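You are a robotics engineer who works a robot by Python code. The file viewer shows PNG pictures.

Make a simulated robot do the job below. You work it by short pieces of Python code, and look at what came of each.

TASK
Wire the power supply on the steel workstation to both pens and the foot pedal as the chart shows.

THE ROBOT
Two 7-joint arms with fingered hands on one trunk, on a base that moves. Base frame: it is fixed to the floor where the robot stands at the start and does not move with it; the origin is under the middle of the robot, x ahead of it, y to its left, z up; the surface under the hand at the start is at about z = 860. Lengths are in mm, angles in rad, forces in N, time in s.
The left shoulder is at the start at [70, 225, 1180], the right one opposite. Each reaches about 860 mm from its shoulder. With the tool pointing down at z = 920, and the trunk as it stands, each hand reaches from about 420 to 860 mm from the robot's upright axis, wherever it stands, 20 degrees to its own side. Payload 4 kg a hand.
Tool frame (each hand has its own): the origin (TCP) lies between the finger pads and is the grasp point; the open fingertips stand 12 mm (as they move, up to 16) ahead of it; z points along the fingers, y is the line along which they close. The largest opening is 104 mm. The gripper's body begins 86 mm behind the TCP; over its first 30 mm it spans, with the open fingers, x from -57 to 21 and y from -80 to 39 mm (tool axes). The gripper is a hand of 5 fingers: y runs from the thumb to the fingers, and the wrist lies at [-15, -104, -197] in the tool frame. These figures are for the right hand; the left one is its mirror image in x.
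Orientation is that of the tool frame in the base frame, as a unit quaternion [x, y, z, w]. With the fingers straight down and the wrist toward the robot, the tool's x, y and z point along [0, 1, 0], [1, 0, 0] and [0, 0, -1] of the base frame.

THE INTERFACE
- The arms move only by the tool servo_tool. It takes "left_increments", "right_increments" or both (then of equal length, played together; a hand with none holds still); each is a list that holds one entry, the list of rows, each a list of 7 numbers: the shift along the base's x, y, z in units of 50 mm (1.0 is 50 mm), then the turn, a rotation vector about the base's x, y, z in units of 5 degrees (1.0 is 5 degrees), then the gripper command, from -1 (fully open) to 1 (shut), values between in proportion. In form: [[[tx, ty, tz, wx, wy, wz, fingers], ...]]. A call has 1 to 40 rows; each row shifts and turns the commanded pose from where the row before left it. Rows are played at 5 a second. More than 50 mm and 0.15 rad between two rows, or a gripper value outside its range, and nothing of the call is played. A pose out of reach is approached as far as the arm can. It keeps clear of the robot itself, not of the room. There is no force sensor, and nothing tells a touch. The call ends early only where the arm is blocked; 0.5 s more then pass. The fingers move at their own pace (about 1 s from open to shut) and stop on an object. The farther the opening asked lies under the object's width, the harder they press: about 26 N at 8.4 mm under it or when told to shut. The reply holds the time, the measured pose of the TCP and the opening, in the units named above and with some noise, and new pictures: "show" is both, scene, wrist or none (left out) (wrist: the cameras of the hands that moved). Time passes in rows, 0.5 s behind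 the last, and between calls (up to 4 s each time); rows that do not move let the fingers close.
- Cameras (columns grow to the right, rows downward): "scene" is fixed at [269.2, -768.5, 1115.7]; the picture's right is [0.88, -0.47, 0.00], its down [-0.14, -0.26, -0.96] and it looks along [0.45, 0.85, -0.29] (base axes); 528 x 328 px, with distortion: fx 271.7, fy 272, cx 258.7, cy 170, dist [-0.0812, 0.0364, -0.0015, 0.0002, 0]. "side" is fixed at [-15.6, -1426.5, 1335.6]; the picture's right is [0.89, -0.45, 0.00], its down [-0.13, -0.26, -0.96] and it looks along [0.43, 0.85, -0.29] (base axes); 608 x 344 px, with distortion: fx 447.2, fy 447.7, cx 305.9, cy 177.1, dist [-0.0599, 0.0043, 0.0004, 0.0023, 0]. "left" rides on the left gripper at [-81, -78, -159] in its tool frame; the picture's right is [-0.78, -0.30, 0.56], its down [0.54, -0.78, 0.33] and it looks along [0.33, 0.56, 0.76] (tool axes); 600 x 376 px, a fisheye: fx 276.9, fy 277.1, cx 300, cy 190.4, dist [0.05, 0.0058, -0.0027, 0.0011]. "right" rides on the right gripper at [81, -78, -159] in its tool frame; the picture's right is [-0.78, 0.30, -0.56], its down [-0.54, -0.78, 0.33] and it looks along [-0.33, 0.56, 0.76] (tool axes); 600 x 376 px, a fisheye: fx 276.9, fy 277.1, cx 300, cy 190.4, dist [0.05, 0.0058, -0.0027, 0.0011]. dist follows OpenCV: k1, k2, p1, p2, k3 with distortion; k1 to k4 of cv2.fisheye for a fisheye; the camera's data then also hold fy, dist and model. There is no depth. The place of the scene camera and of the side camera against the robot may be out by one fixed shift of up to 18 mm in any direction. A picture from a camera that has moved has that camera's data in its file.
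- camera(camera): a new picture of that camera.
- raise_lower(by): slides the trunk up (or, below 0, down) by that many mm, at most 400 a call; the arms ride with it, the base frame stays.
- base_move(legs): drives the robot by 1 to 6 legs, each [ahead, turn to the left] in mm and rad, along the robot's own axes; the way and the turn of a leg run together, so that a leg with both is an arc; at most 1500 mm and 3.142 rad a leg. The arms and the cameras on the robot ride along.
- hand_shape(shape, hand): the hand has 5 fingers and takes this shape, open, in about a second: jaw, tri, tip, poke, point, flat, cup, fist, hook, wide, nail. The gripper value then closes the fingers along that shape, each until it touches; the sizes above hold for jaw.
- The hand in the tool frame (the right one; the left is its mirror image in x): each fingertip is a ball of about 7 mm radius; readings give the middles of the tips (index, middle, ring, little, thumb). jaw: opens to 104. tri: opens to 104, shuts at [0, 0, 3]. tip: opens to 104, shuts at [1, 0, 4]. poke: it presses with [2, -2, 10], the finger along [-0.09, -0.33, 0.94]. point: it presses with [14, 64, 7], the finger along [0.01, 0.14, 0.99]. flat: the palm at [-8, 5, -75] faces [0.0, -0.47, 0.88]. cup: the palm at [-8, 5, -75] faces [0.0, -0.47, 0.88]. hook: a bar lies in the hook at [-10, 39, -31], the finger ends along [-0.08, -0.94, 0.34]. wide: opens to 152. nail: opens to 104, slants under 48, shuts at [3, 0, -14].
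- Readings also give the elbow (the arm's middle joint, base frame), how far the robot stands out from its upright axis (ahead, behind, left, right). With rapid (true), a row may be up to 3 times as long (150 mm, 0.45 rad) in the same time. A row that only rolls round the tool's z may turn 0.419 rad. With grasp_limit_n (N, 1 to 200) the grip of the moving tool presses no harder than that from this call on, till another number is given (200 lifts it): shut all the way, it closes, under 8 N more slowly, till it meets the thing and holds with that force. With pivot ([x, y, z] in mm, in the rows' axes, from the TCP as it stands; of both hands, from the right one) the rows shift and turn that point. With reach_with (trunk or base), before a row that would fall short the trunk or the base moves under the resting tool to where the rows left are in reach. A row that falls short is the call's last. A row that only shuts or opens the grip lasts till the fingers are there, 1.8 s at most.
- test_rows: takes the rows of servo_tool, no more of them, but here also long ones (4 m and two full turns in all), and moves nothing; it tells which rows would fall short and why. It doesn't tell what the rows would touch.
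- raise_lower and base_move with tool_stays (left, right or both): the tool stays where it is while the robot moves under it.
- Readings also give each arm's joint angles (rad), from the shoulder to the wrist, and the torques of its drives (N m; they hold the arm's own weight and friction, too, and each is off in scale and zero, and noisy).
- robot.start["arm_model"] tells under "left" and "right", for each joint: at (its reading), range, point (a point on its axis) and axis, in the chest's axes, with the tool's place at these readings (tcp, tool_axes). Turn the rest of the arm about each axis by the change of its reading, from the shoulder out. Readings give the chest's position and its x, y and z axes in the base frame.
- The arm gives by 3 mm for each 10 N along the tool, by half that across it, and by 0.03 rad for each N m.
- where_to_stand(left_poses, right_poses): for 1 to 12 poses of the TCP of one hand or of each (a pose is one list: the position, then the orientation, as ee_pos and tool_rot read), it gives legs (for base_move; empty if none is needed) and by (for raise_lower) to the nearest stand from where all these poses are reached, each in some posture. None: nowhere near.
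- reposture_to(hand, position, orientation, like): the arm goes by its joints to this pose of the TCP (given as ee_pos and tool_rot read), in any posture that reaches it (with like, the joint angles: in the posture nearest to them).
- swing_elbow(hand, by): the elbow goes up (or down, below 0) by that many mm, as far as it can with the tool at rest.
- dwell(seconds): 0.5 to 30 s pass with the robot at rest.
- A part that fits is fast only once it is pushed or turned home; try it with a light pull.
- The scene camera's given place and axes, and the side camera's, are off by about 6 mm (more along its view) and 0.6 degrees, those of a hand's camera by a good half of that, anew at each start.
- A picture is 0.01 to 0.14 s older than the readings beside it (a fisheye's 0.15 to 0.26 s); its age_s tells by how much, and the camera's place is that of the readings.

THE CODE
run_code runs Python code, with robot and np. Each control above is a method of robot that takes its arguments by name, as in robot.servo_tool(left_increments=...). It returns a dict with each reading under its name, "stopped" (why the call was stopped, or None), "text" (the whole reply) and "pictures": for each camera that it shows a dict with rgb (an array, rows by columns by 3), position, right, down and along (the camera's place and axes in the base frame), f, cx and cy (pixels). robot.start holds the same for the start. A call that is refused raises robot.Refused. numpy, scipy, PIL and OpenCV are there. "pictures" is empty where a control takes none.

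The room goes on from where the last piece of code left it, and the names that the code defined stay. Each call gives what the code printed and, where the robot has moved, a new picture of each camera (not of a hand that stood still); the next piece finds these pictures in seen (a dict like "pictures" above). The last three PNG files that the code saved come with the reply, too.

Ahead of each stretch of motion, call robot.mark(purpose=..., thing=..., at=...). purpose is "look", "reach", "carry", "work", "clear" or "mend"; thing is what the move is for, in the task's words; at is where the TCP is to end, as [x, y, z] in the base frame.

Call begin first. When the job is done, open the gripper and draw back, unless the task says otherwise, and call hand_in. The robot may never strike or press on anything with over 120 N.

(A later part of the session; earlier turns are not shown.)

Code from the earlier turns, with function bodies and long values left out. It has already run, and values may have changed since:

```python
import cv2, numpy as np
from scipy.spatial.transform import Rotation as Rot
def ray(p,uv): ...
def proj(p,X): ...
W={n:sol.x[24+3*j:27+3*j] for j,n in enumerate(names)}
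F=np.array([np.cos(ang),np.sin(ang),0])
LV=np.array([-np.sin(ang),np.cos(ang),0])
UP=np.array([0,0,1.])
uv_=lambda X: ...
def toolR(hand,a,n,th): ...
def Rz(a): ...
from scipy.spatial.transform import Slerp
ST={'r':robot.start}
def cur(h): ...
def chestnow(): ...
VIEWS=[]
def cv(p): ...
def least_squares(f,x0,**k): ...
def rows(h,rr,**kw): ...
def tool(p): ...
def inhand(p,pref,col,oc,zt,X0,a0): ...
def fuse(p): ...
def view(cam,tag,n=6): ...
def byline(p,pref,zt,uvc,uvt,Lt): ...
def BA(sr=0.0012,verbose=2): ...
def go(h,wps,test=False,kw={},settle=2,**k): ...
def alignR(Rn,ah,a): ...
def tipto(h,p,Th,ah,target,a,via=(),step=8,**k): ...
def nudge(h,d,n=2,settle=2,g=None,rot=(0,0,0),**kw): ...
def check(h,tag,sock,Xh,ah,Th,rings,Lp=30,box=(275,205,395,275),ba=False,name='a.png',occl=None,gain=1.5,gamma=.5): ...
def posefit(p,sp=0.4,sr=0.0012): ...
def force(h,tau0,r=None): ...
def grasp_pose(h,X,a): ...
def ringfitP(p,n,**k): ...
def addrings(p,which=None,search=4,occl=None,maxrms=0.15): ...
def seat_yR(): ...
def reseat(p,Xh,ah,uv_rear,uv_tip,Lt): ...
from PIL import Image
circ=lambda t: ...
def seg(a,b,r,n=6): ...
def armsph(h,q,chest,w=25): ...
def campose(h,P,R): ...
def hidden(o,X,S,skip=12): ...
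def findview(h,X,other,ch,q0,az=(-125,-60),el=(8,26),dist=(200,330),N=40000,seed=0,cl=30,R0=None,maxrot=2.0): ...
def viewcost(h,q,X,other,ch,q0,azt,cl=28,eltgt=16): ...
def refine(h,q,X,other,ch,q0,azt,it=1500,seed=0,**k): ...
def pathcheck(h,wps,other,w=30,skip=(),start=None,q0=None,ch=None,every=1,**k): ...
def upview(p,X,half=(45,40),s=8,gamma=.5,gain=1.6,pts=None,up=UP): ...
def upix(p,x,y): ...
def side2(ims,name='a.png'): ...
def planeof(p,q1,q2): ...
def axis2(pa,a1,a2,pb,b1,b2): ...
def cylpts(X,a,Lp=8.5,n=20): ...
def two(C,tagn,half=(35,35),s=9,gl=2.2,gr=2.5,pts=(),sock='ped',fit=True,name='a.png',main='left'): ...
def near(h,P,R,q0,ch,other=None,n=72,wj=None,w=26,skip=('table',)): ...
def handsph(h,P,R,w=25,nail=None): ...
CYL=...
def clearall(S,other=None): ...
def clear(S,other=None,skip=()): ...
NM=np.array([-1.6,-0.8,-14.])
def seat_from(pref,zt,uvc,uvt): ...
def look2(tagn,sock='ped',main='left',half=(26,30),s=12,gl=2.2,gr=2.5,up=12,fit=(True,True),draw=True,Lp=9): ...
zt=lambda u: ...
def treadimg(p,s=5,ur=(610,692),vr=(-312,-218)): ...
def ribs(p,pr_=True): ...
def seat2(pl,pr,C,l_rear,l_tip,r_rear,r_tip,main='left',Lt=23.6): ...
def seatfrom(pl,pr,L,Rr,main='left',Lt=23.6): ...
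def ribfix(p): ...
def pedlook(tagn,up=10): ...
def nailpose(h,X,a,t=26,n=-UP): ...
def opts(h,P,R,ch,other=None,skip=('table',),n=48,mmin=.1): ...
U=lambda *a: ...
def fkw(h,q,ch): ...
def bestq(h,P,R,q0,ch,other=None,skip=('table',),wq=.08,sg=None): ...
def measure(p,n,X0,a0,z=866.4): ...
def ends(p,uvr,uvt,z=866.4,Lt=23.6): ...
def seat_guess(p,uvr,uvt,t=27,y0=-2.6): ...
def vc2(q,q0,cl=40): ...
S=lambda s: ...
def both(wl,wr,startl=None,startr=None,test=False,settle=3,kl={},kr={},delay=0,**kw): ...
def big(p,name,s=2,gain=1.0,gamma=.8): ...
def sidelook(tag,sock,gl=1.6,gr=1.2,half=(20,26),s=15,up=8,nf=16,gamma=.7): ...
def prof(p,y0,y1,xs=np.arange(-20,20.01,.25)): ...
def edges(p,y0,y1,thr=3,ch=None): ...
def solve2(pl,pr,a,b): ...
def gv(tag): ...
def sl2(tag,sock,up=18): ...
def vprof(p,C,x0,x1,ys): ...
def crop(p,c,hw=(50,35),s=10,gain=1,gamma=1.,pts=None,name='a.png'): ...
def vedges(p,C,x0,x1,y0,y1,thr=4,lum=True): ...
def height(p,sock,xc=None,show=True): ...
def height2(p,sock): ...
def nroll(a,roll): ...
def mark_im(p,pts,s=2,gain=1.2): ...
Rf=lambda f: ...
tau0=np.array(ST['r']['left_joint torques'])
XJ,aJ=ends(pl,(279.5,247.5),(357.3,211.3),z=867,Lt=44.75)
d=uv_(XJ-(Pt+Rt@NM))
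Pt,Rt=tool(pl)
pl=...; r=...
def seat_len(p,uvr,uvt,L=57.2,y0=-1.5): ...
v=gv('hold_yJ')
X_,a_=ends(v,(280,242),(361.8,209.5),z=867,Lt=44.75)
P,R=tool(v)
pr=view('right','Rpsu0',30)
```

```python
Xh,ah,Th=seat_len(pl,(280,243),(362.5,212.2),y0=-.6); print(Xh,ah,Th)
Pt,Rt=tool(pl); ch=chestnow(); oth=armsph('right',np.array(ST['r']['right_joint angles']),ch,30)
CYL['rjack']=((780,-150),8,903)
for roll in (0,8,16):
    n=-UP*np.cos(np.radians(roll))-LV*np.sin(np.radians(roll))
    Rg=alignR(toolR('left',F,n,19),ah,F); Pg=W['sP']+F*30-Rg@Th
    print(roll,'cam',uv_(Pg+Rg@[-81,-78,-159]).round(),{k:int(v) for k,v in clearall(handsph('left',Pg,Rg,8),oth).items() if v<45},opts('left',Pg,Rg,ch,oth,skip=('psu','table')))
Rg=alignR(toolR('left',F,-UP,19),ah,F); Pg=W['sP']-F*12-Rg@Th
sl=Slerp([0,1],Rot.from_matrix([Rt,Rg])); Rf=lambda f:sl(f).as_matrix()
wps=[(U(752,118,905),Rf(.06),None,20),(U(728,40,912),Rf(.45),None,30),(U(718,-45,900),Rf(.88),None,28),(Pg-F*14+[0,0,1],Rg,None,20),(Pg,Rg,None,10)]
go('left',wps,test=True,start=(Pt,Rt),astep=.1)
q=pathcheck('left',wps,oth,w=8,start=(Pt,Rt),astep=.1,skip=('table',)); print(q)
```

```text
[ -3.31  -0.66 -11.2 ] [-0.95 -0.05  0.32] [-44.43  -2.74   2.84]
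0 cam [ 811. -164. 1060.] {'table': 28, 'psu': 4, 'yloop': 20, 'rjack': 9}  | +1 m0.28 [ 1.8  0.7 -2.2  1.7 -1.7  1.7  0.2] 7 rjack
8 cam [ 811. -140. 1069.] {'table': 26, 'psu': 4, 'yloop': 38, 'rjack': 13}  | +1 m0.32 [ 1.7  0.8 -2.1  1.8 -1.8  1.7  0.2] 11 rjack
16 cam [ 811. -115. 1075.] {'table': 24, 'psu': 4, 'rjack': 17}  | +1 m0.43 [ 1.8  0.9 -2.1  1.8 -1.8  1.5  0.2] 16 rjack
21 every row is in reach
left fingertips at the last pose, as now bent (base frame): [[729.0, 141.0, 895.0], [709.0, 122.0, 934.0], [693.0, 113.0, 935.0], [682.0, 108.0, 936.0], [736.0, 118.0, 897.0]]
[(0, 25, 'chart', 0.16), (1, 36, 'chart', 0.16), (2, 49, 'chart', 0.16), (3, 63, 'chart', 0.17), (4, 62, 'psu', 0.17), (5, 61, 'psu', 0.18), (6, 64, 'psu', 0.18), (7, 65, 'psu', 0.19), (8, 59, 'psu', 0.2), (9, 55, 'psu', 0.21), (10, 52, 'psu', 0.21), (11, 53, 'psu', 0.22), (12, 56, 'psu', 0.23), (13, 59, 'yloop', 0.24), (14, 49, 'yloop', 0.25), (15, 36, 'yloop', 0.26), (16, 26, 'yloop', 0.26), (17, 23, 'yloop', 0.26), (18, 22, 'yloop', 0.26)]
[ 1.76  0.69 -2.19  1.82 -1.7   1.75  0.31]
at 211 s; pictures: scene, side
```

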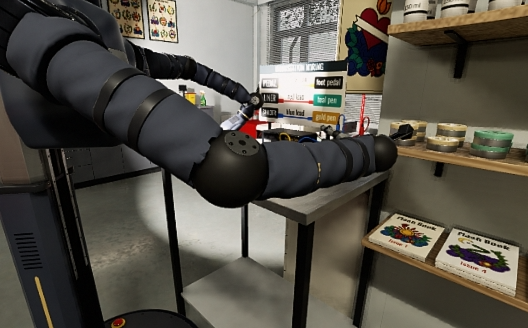

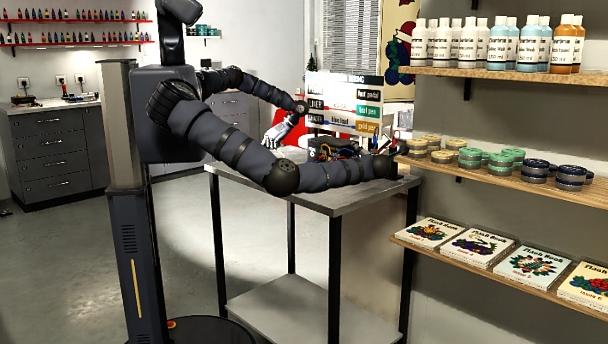

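```python
Cf=U(794.8,-150,907); cand=[]
for v in VIEWS:
    pc=cv(v); d=Cf-pc['position']; D=np.linalg.norm(d); uv=proj(pc,W['sP'])
    if (d@pc['along'])>0 and 20<uv[0]<580 and 20<uv[1]<356: cand.append((round(D/max(d@F/D,.05)),v['tag'],round(D)))
cand.sort(); print(cand[:25])
def faceview(p,s=5,gain=1.6):
    vs=np.arange(-40,-260,-1/s); zs=np.arange(965,855,-1/s); A,B=np.meshgrid(vs,zs)
    X=794.8*F+A[...,None]*LV+B[...,None]*UP+U(0,0,0)
    uv=proj(cv(p),X.reshape(-1,3)).reshape(*A.shape,2).astype(np.float32)
    a=cv2.remap(np.asarray(p['rgb'],np.float32),uv[...,0],uv[...,1],cv2.INTER_CUBIC); return Image.fromarray((255*np.clip(a*gain/255,0,1)**.7).astype(np.uint8))
ims=[faceview(gv(c[1]),3) for c in cand[:12:3]]
im=Image.new('RGB',(1320,660))
for i,x in enumerate(ims): im.paste(x,(660*(i%2),330*(i//2)))
im.save('a.png')
```

```text
[(544, 'pre_L', 200), (567, 'at_rJ', 442), (568, 'hold_rJ', 442), (569, 'hold_rJ2', 443), (569, 'hold_rJ3', 443), (581, 'hover0', 468), (589, 'pre_rJ', 449), (603, 'pre_bJ', 414), (610, 'lift_rJ', 455), (620, 'lift_bJ', 417), (635, 'pre_S2', 218), (659, 'in_L1', 195), (678, 'pre_S3', 216), (681, 'pre_S1', 238), (732, 'hover1', 459), (749, 'start', 547), (764, 'regrip', 207), (770, 'regrip2', 207), (785, 'in_S1', 212), (803, 'in_L2', 190), (867, 'in_S3', 205), (925, 'park0', 649), (929, 'pull_L', 189), (1085, 'pull_S', 203), (1118, 'start', 607)]
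at 211 s; pictures: a.png
```

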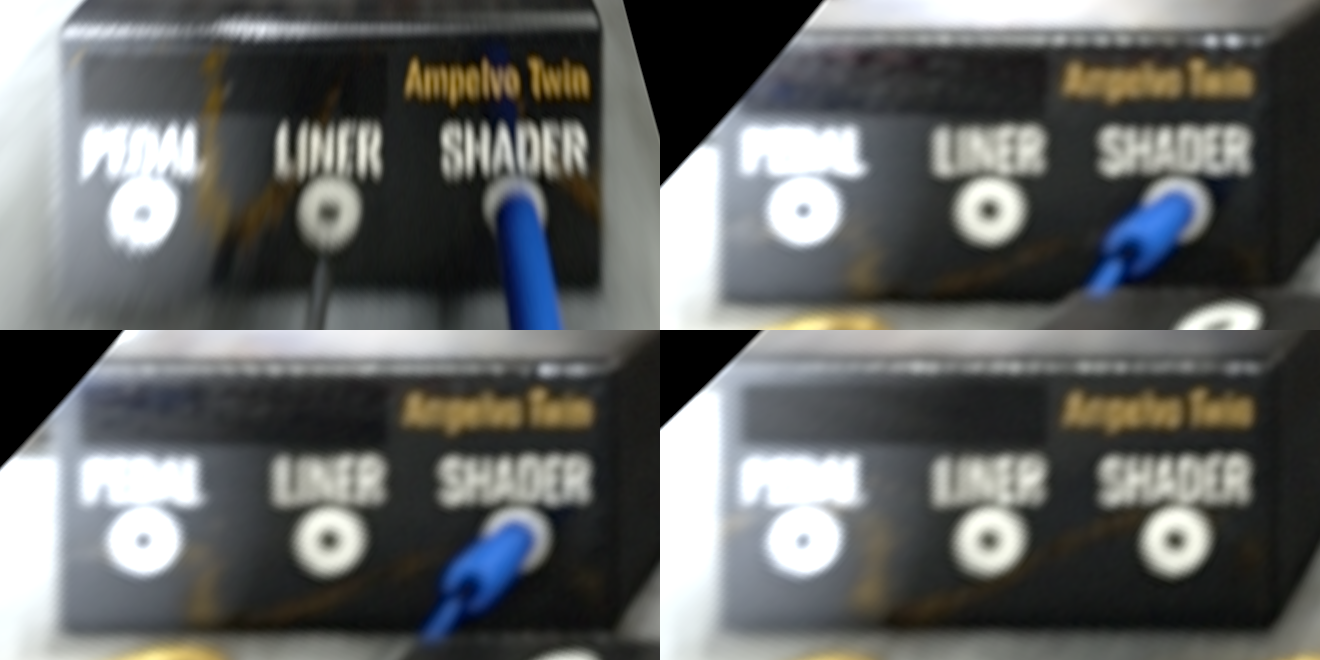

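```python
roll=12; n=-UP*np.cos(np.radians(roll))-LV*np.sin(np.radians(roll))
Rg=alignR(toolR('left',F,n,19),ah,F); Pg=W['sP']-F*12-Rg@Th
sl=Slerp([0,1],Rot.from_matrix([Rt,Rg])); Rf=lambda f:sl(f).as_matrix()
wps=[(U(752,118,905),Rf(.06),None,20),(U(728,40,912),Rf(.45),None,30),(U(718,-45,900),Rf(.88),None,28),(Pg-F*14+[0,0,1],Rg,None,20),(Pg,Rg,None,10)]
q=pathcheck('left',wps,oth,w=8,start=(Pt,Rt),astep=.1,skip=('table',),every=2)
robot.mark(purpose='carry',thing='yellow cord jack to the PEDAL socket',at=[float(x) for x in Pg])
r=go('left',wps,start=(Pt,Rt),astep=.1); print(r['stopped'])
pl=view('left','LP1',20); pr=view('right','RP1',40); Pt,Rt=tool(pl)
print('tip-socket',uv_(Pt+Rt@Th-W['sP']),uv_(Rt@ah))
big(pl,'a.png',gain=1.2)
pp=[W['sP'],W['sL'],Pt+Rt@Th,Pt+Rt@(Th-ah*30)]
crop(pl,(340,215),(70,45),s=8,gain=1.3,gamma=.8,name='b.png',pts=pp)
crop(pr,proj(cv(pr),W['sP']),(30,26),s=15,gain=1.4,gamma=.8,name='c.png',pts=pp)
```

```text
[(0, 26, 'chart', 0.17), (2, 53, 'chart', 0.19), (4, 70, 'psu', 0.23), (6, 75, 'psu', 0.21), (8, 64, 'psu', 0.2), (10, 55, 'psu', 0.2), (12, 57, 'psu', 0.2), (14, 62, 'psu', 0.23), (16, 45, 'rjack', 0.28), (18, 36, 'rjack', 0.29)]
left uv [740.57 -87.77 883.3 ] w 7.8 q [ 1.77  0.84 -2.14  1.93 -1.78  1.62  0.31] elb [ 674.  125. 1219.] chest z 1178.6 t 214.8
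  miss [ 0.92  1.79 -0.44] [-0.03 -0.22 -0.26]
None
tip-socket [-11.25   0.96  -0.35] [ 1. -0.  0.]
at 215 s; pictures: scene, left, side, a.png, b.png, c.png
```

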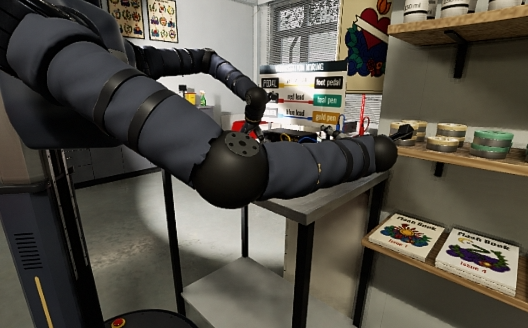

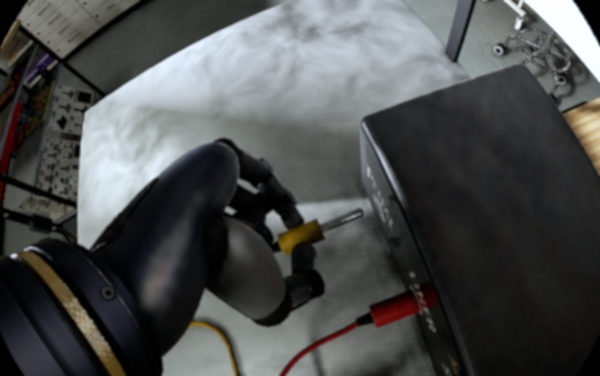

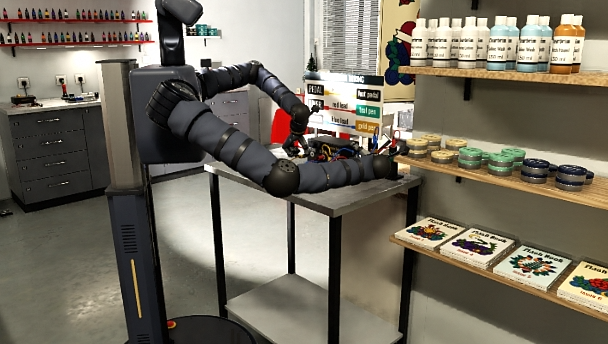

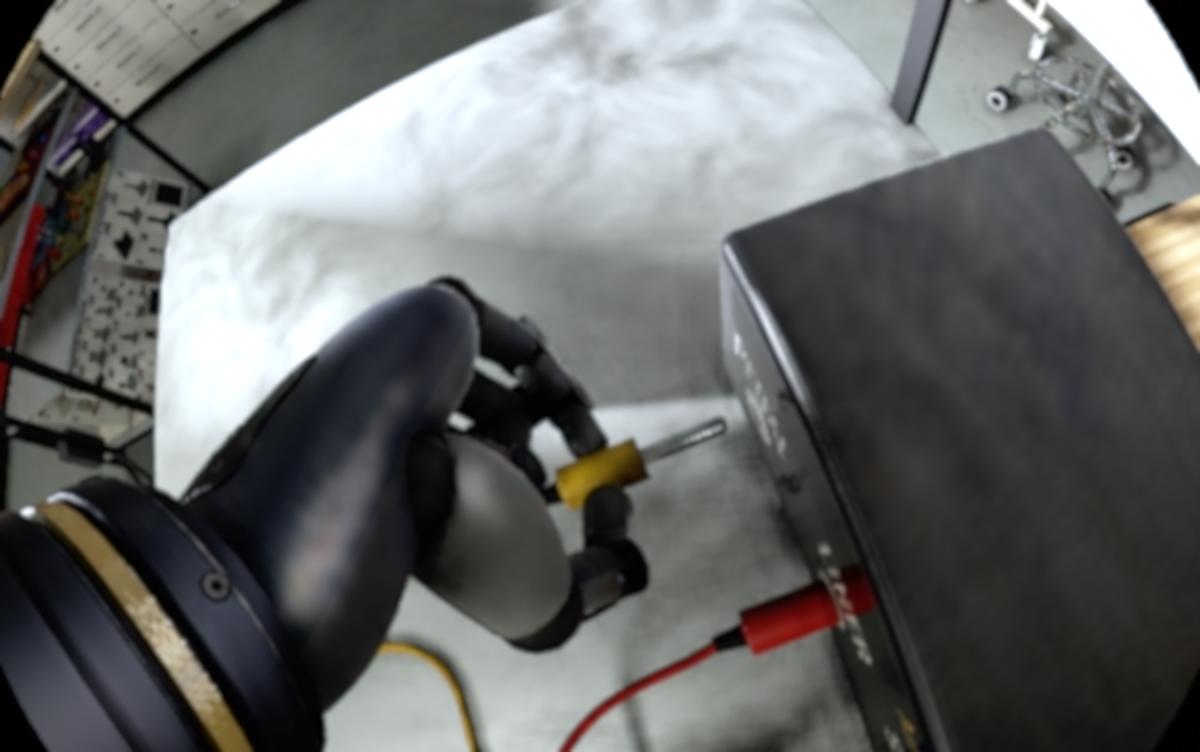

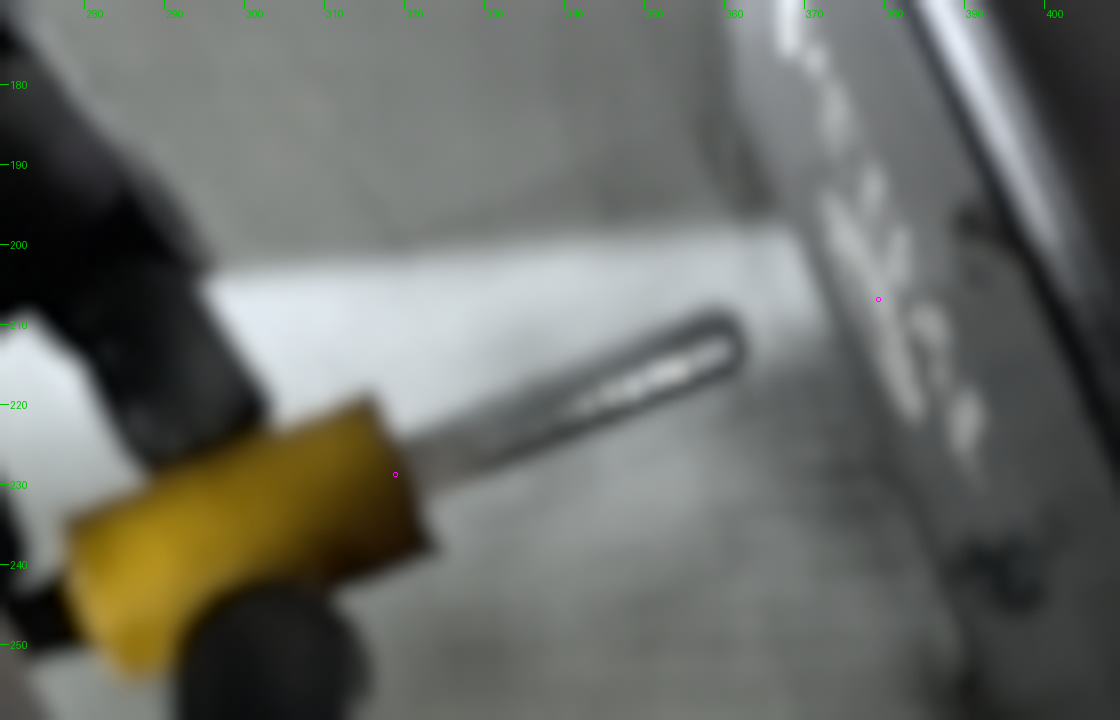

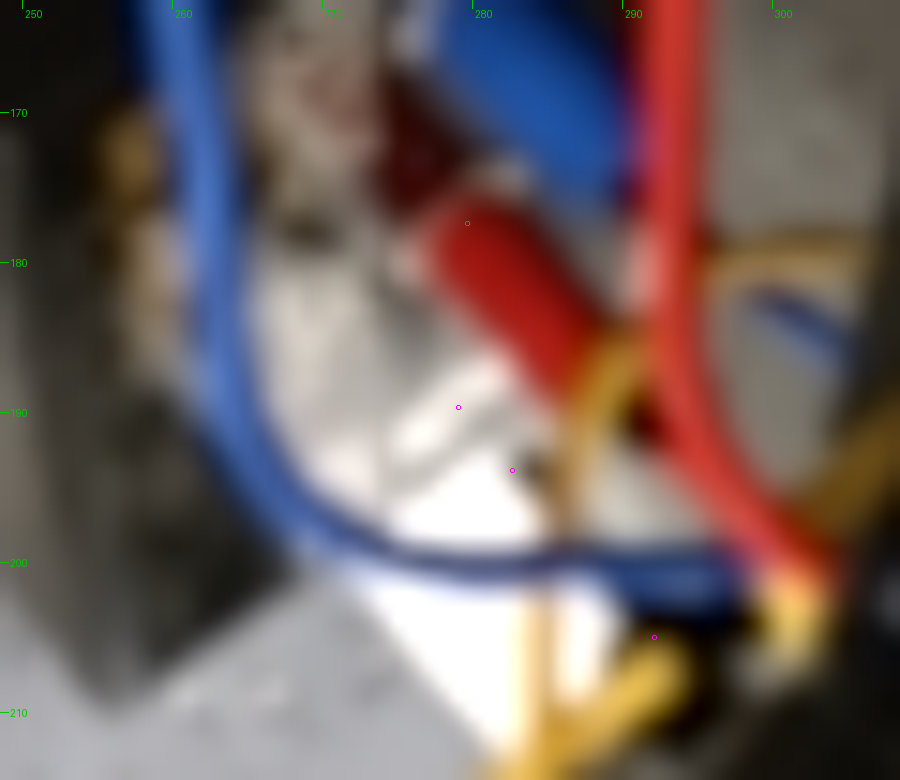

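```python
pr=view('right','RP1b',60)
C=W['sP']-F*15
ax=[Pt+Rt@(Th-ah*s) for s in (0,10,20,30,45,58)]
sk=[W['sP']+UP*z for z in (-12,0,12)]+[W['sL']-F*s for s in (0,15,30)]
side2([upview(pr,C,(48,40),12,gain=1.0,gamma=1.0,pts=ax+sk)],'a.png')
side2([upview(gv('Rpsu0'),C,(48,40),12,gain=1.0,gamma=1.0,pts=ax+sk)],'b.png')
print(uv_(pr['uvw'][1]),uv_(pr['uvw'][2]))
pq=view('side','sd',40); upview(pq,C,(60,50),9,gain=1.2,gamma=.8,pts=ax+sk).save('c.png')
```

```text
[ 0.97 -0.25  0.  ] [0.06 0.23 0.97]
at 215 s; pictures: a.png, b.png, c.png
```

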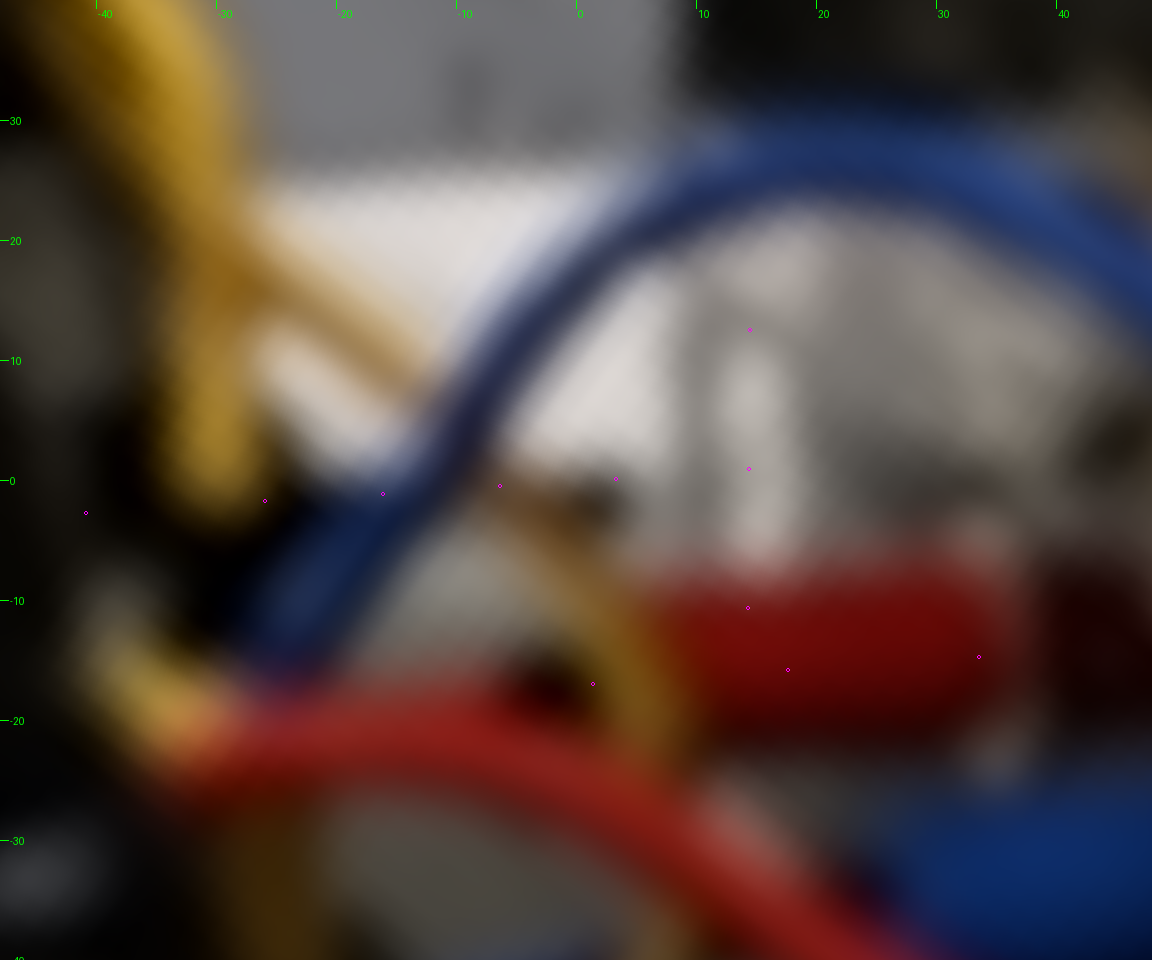

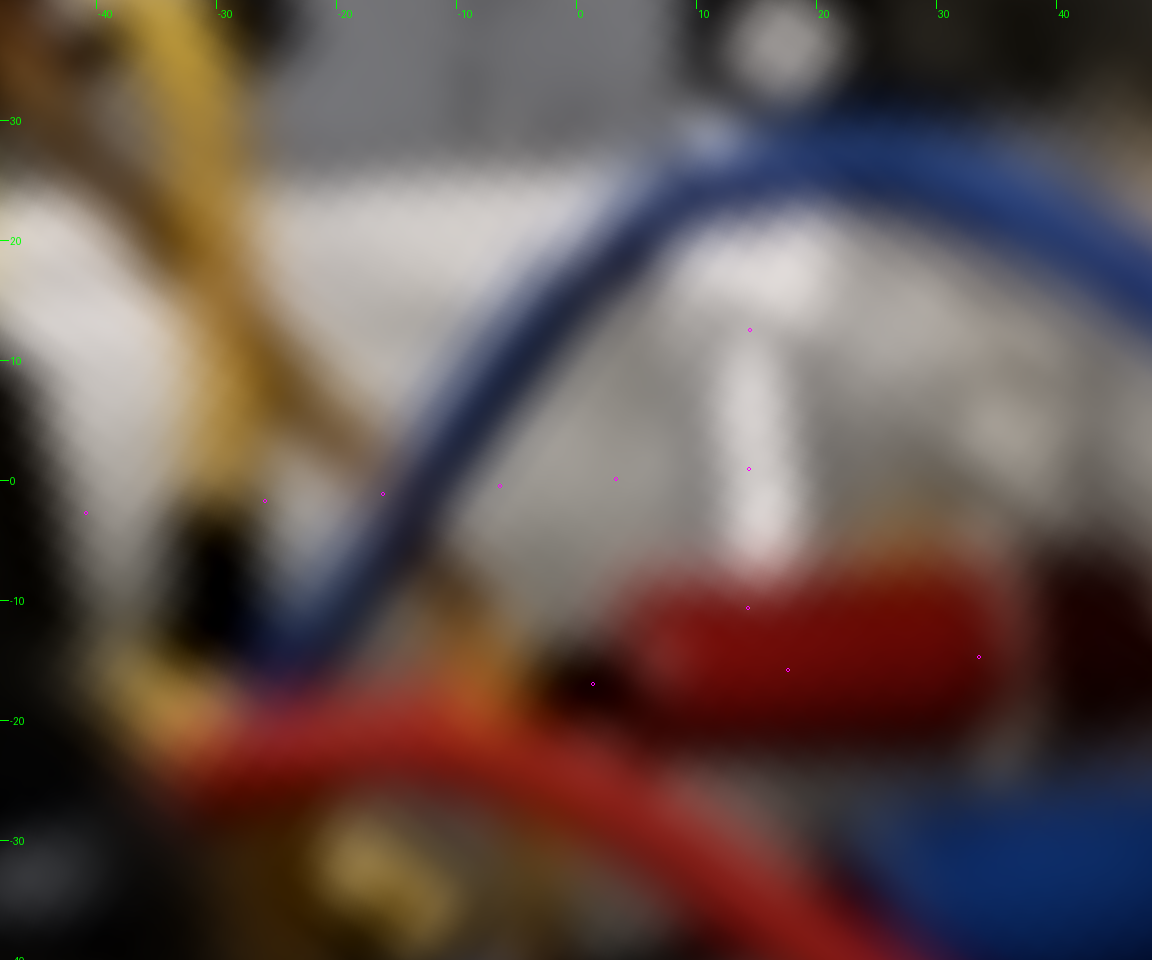

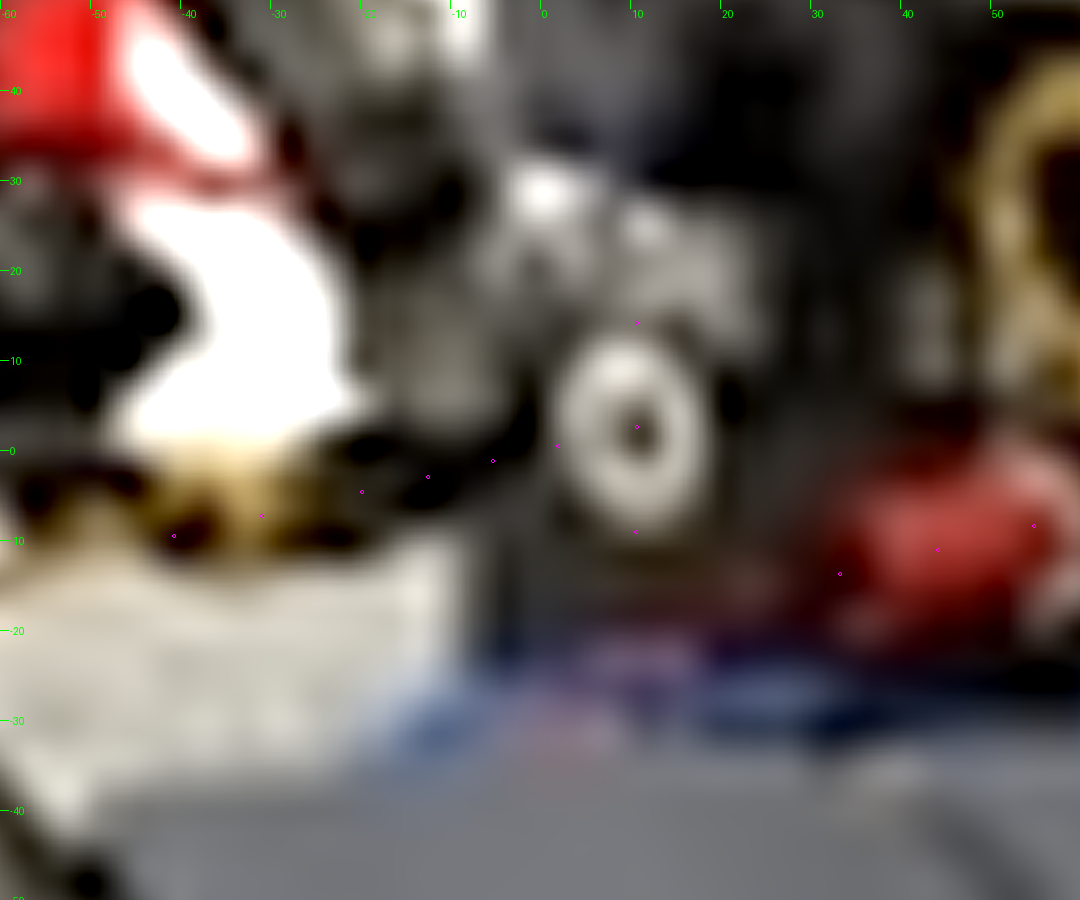

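```python
pl=view('left','LP1b',60); Pt,Rt=tool(pl)
def circ(X,a,r,n=28):
    e1=np.cross(a,[.3,.5,.1]); e1/=np.linalg.norm(e1); e2=np.cross(a,e1); return [X+r*(np.cos(t)*e1+np.sin(t)*e2) for t in np.linspace(0,2*np.pi,n,endpoint=False)]
crop(pl,(302,235),(32,26),s=18,gain=1.6,gamma=.8,name='a.png')
ims=[]
for t in (14,19,25):
    _,a,B=seat_guess(pl,(281.5,243.5),(362.3,211.7),t=t,y0=-.8); L=57.0
    pp=[Pt+Rt@q for q in circ(B-a*L,a,6.6)+circ(B-a*29,a,6.6)]
    crop(pl,(302,235),(32,26),s=7,gain=1.6,gamma=.8,name='b.png',pts=pp); ims.append(Image.open('b.png').copy()); print(t,a,B)
side2(ims,'b.png')
```

```text
len 56.9
14 [-0.97 -0.07  0.24] [-45.06  -3.64   0.1 ]
len 56.7
19 [-0.95 -0.03  0.33] [-44.26  -1.95   3.72]
len 57.2
25 [-0.91  0.02  0.42] [-43.28   0.08   8.09]
at 215 s; pictures: a.png, b.png
```

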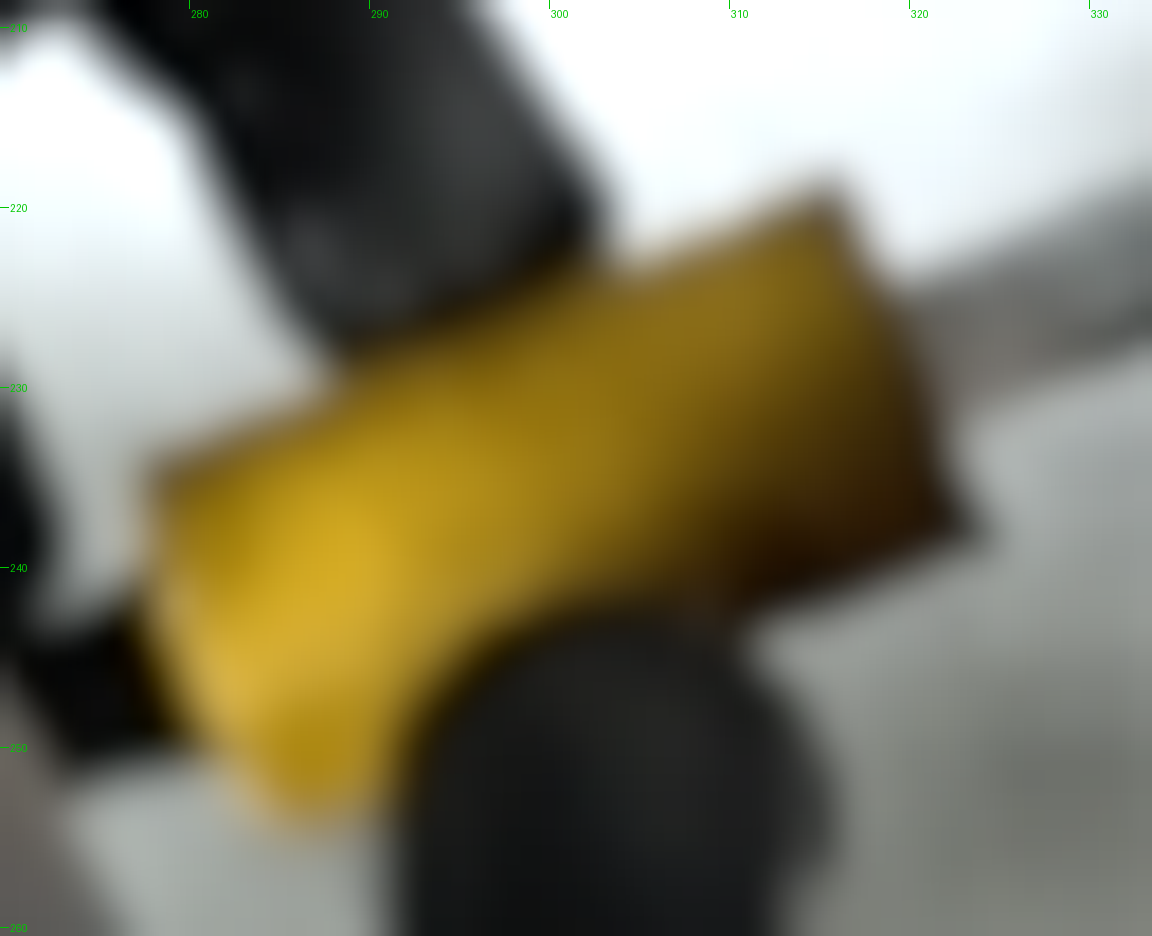

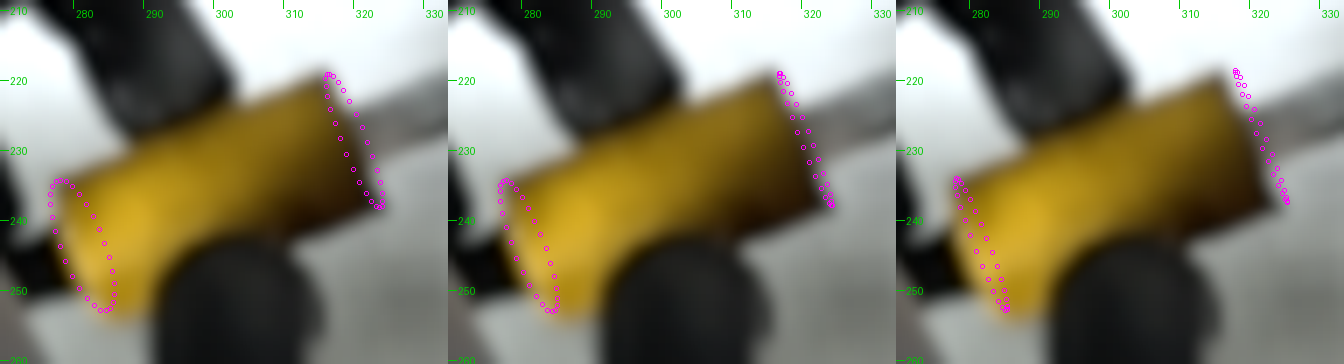

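```python
def planview(p,C,half=(34,26),s=16,gain=1.3,gamma=.8,pts=None,e2=None):
    """picture redrawn on the plane through C that holds the u axis and faces the camera"""
    return upview(p,C,half,s,gain=gain,gamma=gamma,pts=pts,up=F)
im=upview(pl,W['sP']-F*20,(26,40),12,gain=1.3,gamma=.8,pts=[W['sP']]+circ(W['sP'],F,11,16),up=F); im.save('a.png'); print(uv_(pl['uvw'][1]),uv_(pl['uvw'][2]))
for y in [(18.6,20.4),(4,7),(-6,-2),(-18,-14),(-26,-23)]: print(y,edges(pl,*y,thr=5))
```

```text
[-0.   -0.98 -0.21] [ 1.   -0.01  0.03]
(18.6, 20.4) [(-12.15, -6), (-9.04, 14), (-7.51, 8), (-6.71, 9), (-3.79, -6), (1.5, -7), (6.48, -5), (9.67, -22)]
(4, 7) [(-10.88, 20), (-4.17, -47), (-1.8, 46), (0.04, -52), (1.48, 28), (3.49, -5)]
(-6, -2) [(-13.56, 23), (-8.73, -5), (-4.06, -32), (-1.59, 28), (0.14, -43), (1.61, 42), (10.98, -7), (14.83, -5)]
(-18, -14) [(-17.24, 24), (-3.72, -43), (1.82, 29), (4.03, -5)]
(-26, -23) [(-7.76, -58), (-2.33, -5), (6.41, 40), (9.31, -5)]
at 215 s; pictures: a.png
```

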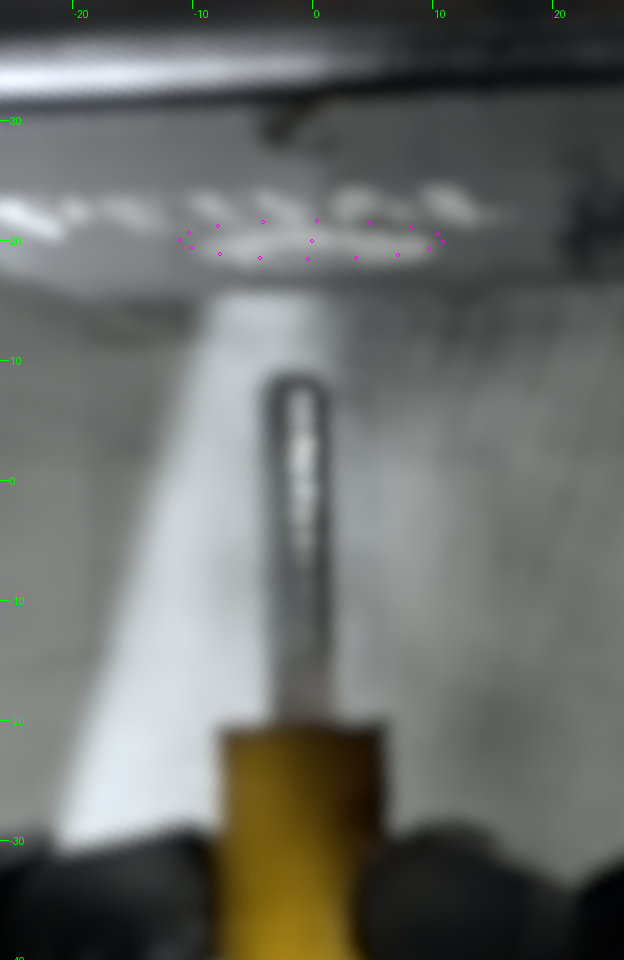

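```python
rear=upix(pl,-.35,-49); tip=upix(pl,-1.38,9.0); print(rear,tip)
_,ah,Th=seat_guess(pl,(281.5,243.7),tip,t=22,y0=-.8); Xh=Th-ah*43.2; print(Xh,ah,Th,uv_(Pt+Rt@Th-W['sP']),uv_(Rt@ah))
SP=W['sP']+pl['uvw'][1]*.3
R0=alignR(Rt,ah,F); robot.mark(purpose='carry',thing='yellow cord jack to the PEDAL socket',at=[float(x) for x in SP-F*3-R0@Th])
tipto('left',pl,Th,ah,SP-F*3,F,step=3.5,astep=.025,settle=2)
def jlook(tag,nf=30):
    pl=view('left','L'+tag,nf); pr=view('right','R'+tag,50); pq=view('side','sd',50); Pt,Rt=tool(pl)
    print('tip-socket',uv_(Pt+Rt@Th-W['sP']),uv_(Rt@ah),pl['tips'][[0,4]].tolist())
    C=W['sP']-F*15; ax=[W['sP']-F*s for s in (0,10,20,30,45)]
    upview(pl,W['sP']-F*20,(26,40),10,gain=1.3,gamma=.8,pts=[W['sP']],up=F).save('a.png')
    side2([upview(pr,C,(36,30),10,gain=1.0,gamma=1.0,pts=ax),upview(pq,C,(40,30),10,gain=1.1,gamma=.8,pts=ax)],'b.png'); return pl,pr,pq
pl,pr,pq=jlook('P2')
for y in [(18.6,20.4),(12,15),(4,7),(-6,-2),(-18,-15)]: print(y,edges(pl,*y,thr=5))
```

```text
[280.14 244.04] [362.67 211.25]
len 57.3
[ -4.02  -0.8  -10.05] [-0.93  0.    0.37] [-44.08  -0.69   6.13] [-10.61   2.31  -3.94] [ 1.    0.03 -0.06]
left uv [747.55 -89.9  884.6 ] w 7.8 q [ 1.78  0.84 -2.16  1.95 -1.85  1.62  0.33] elb [ 672.  127. 1217.] chest z 1178.6 t 216.4
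  miss [-0.98 -0.32  0.13] [-0.06  0.25  0.07]
tip-socket [-3.92 -1.45  0.44] [ 1.  0. -0.] [[-3.3, 9.6, -13.2], [-3.1, -14.8, -14.4]]
(18.6, 20.4) [(-8.74, 11), (-3.18, -10), (1.13, -5), (2.58, 8), (9.95, -19)]
(12, 15) [(-5.69, 26), (-1.85, -45), (1.94, -8), (3.82, 21)]
(4, 7) [(-8.14, 19), (-7.87, 19), (-1.72, -46), (1.9, -9), (3.74, 49), (13.3, -7)]
(-6, -2) [(-10.79, 27), (-5.79, -5), (-1.61, -35), (2.13, -8), (3.99, 45), (13.37, -7)]
(-18, -15) [(-14.65, 27), (-5.77, -65), (8.51, 38)]
at 216 s; pictures: scene, left, side, a.png, b.png
```

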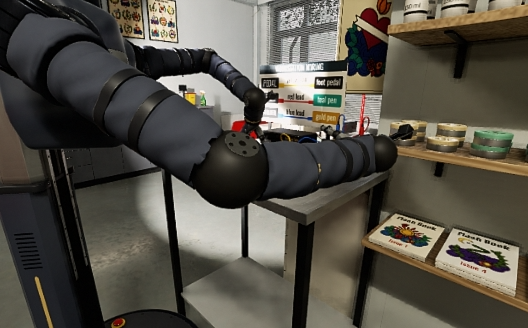

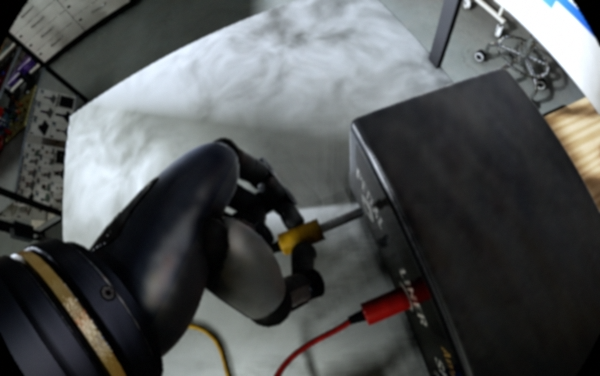

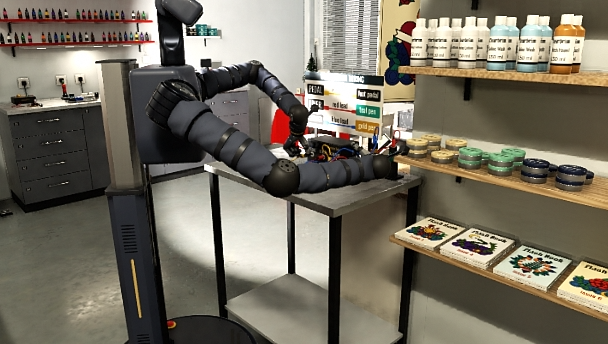

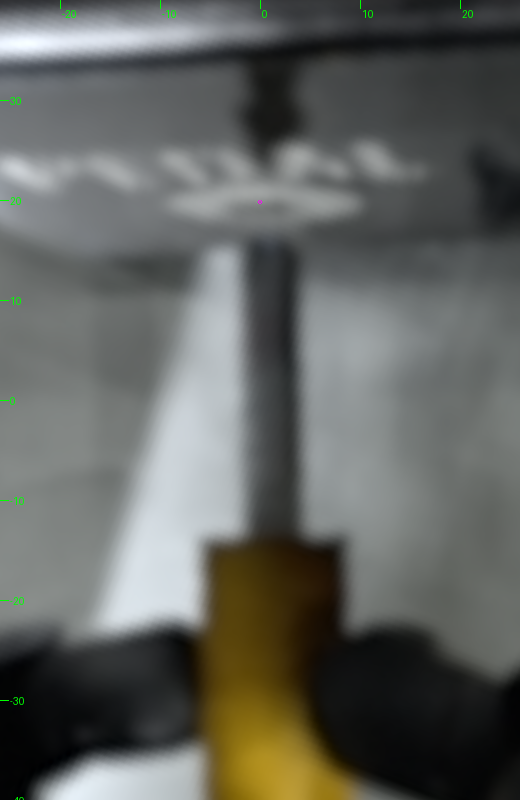

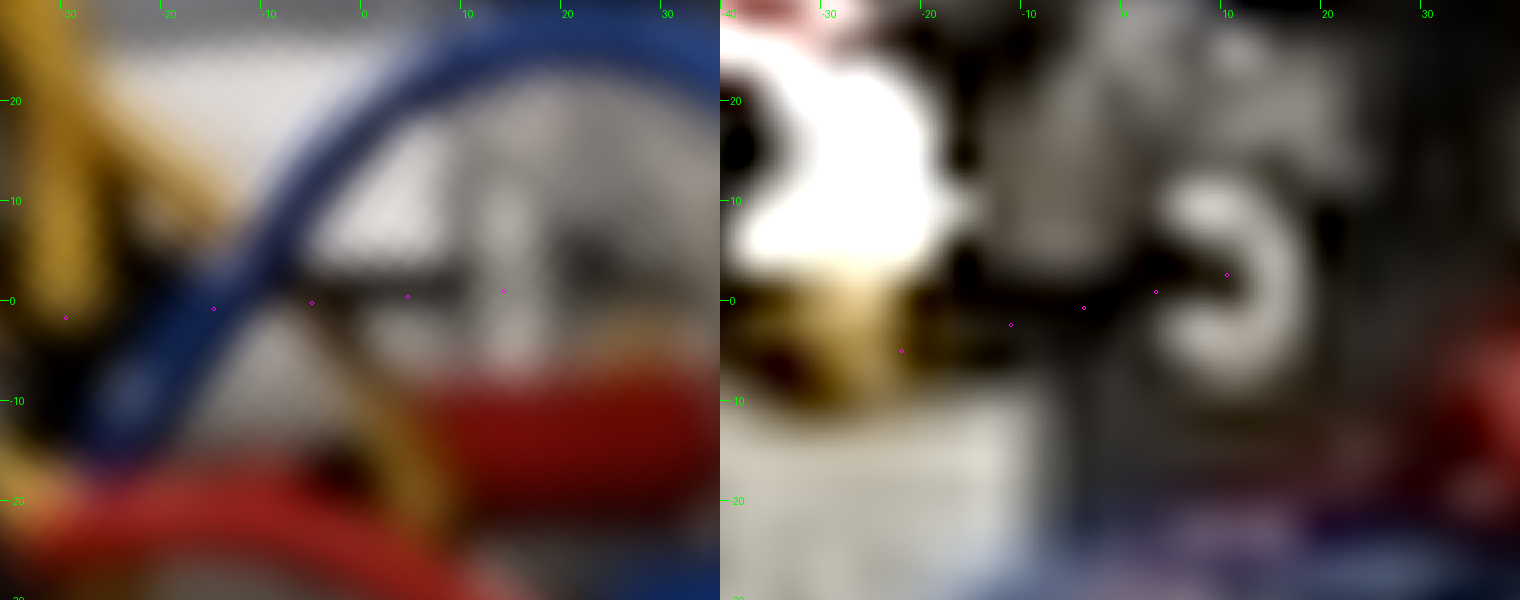

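```python
tau0=np.array(ST['r']['left_joint torques'])
P,R=cur('left'); robot.mark(purpose='work',thing='yellow cord jack into the PEDAL socket',at=[float(x) for x in P+F*33])
r=nudge('left',[10,.35,-.3],n=4,settle=2); print(r['stopped'],force('left',tau0))
pl,pr,pq=jlook('P3',16)
```

```text
left uv [759.58 -90.21 883.1 ] w 7.8 q [ 1.77  0.84 -2.16  1.92 -1.85  1.61  0.3 ] elb [ 671.  127. 1214.] chest z 1178.6 t 217.7
None [-0.42  0.73  1.38]
tip-socket [ 7.54 -1.39 -1.55] [ 1.  0. -0.] [[-3.3, 9.6, -13.2], [-3.1, -14.8, -14.4]]
at 218 s; pictures: scene, left, side, a.png, b.png
```

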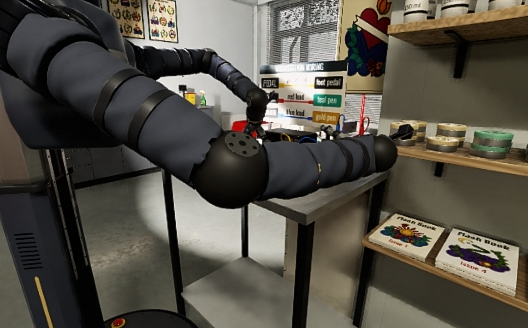

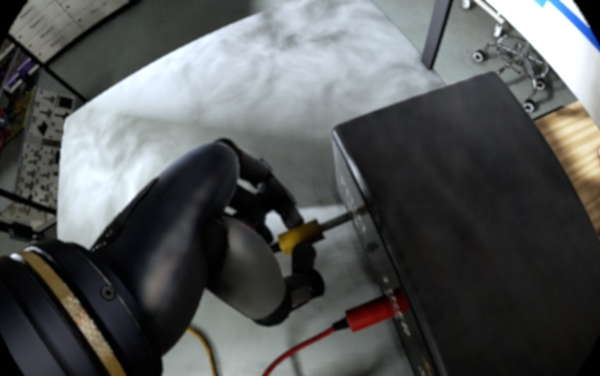

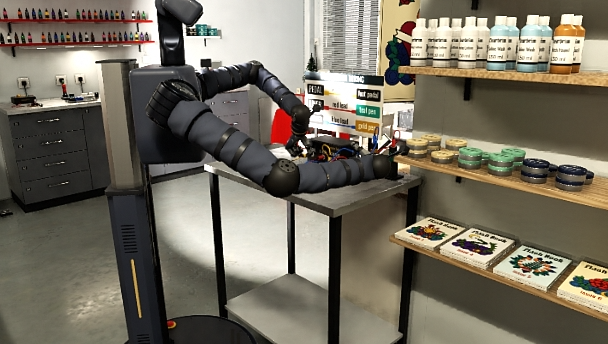

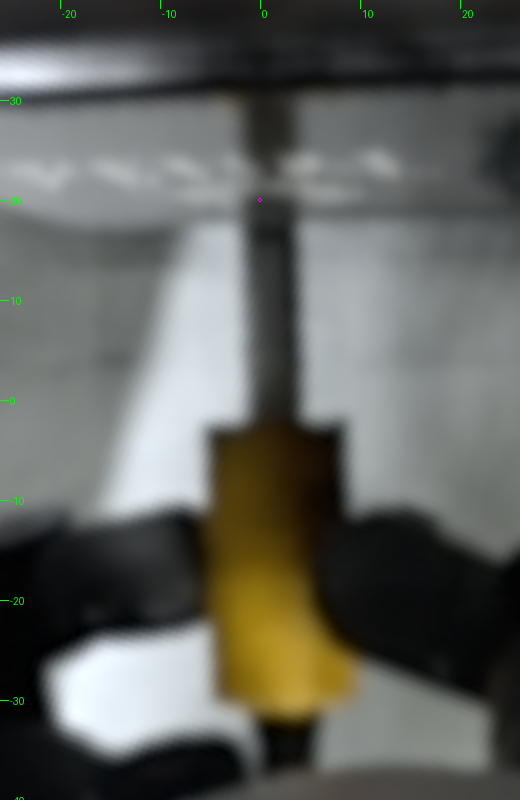

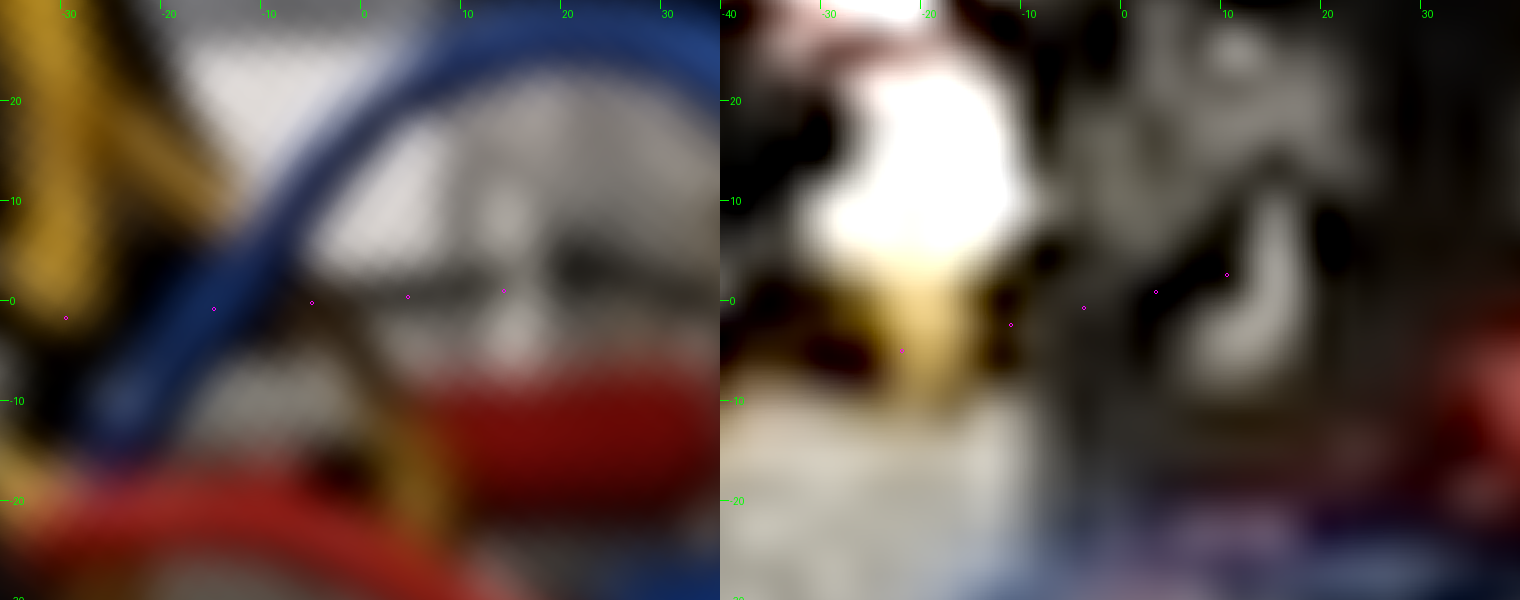

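```python
r=nudge('left',[20,0,.8],n=5,settle=2,grasp_limit_n=26); print(r['stopped'],force('left',tau0))
pl,pr,pq=jlook('P4',16)
```

```text
left uv [772.04 -87.72 883.3 ] w 7.8 q [ 1.77  0.84 -2.15  1.87 -1.85  1.59  0.25] elb [ 675.  123. 1216.] chest z 1178.4 t 219.2
None [11.22 -0.36  3.93]
tip-socket [20.73  0.84 -1.48] [ 1.    0.   -0.01] [[-3.3, 10.5, -14.0], [-1.0, -13.1, -15.9]]
at 219 s; pictures: scene, left, side, a.png, b.png
```

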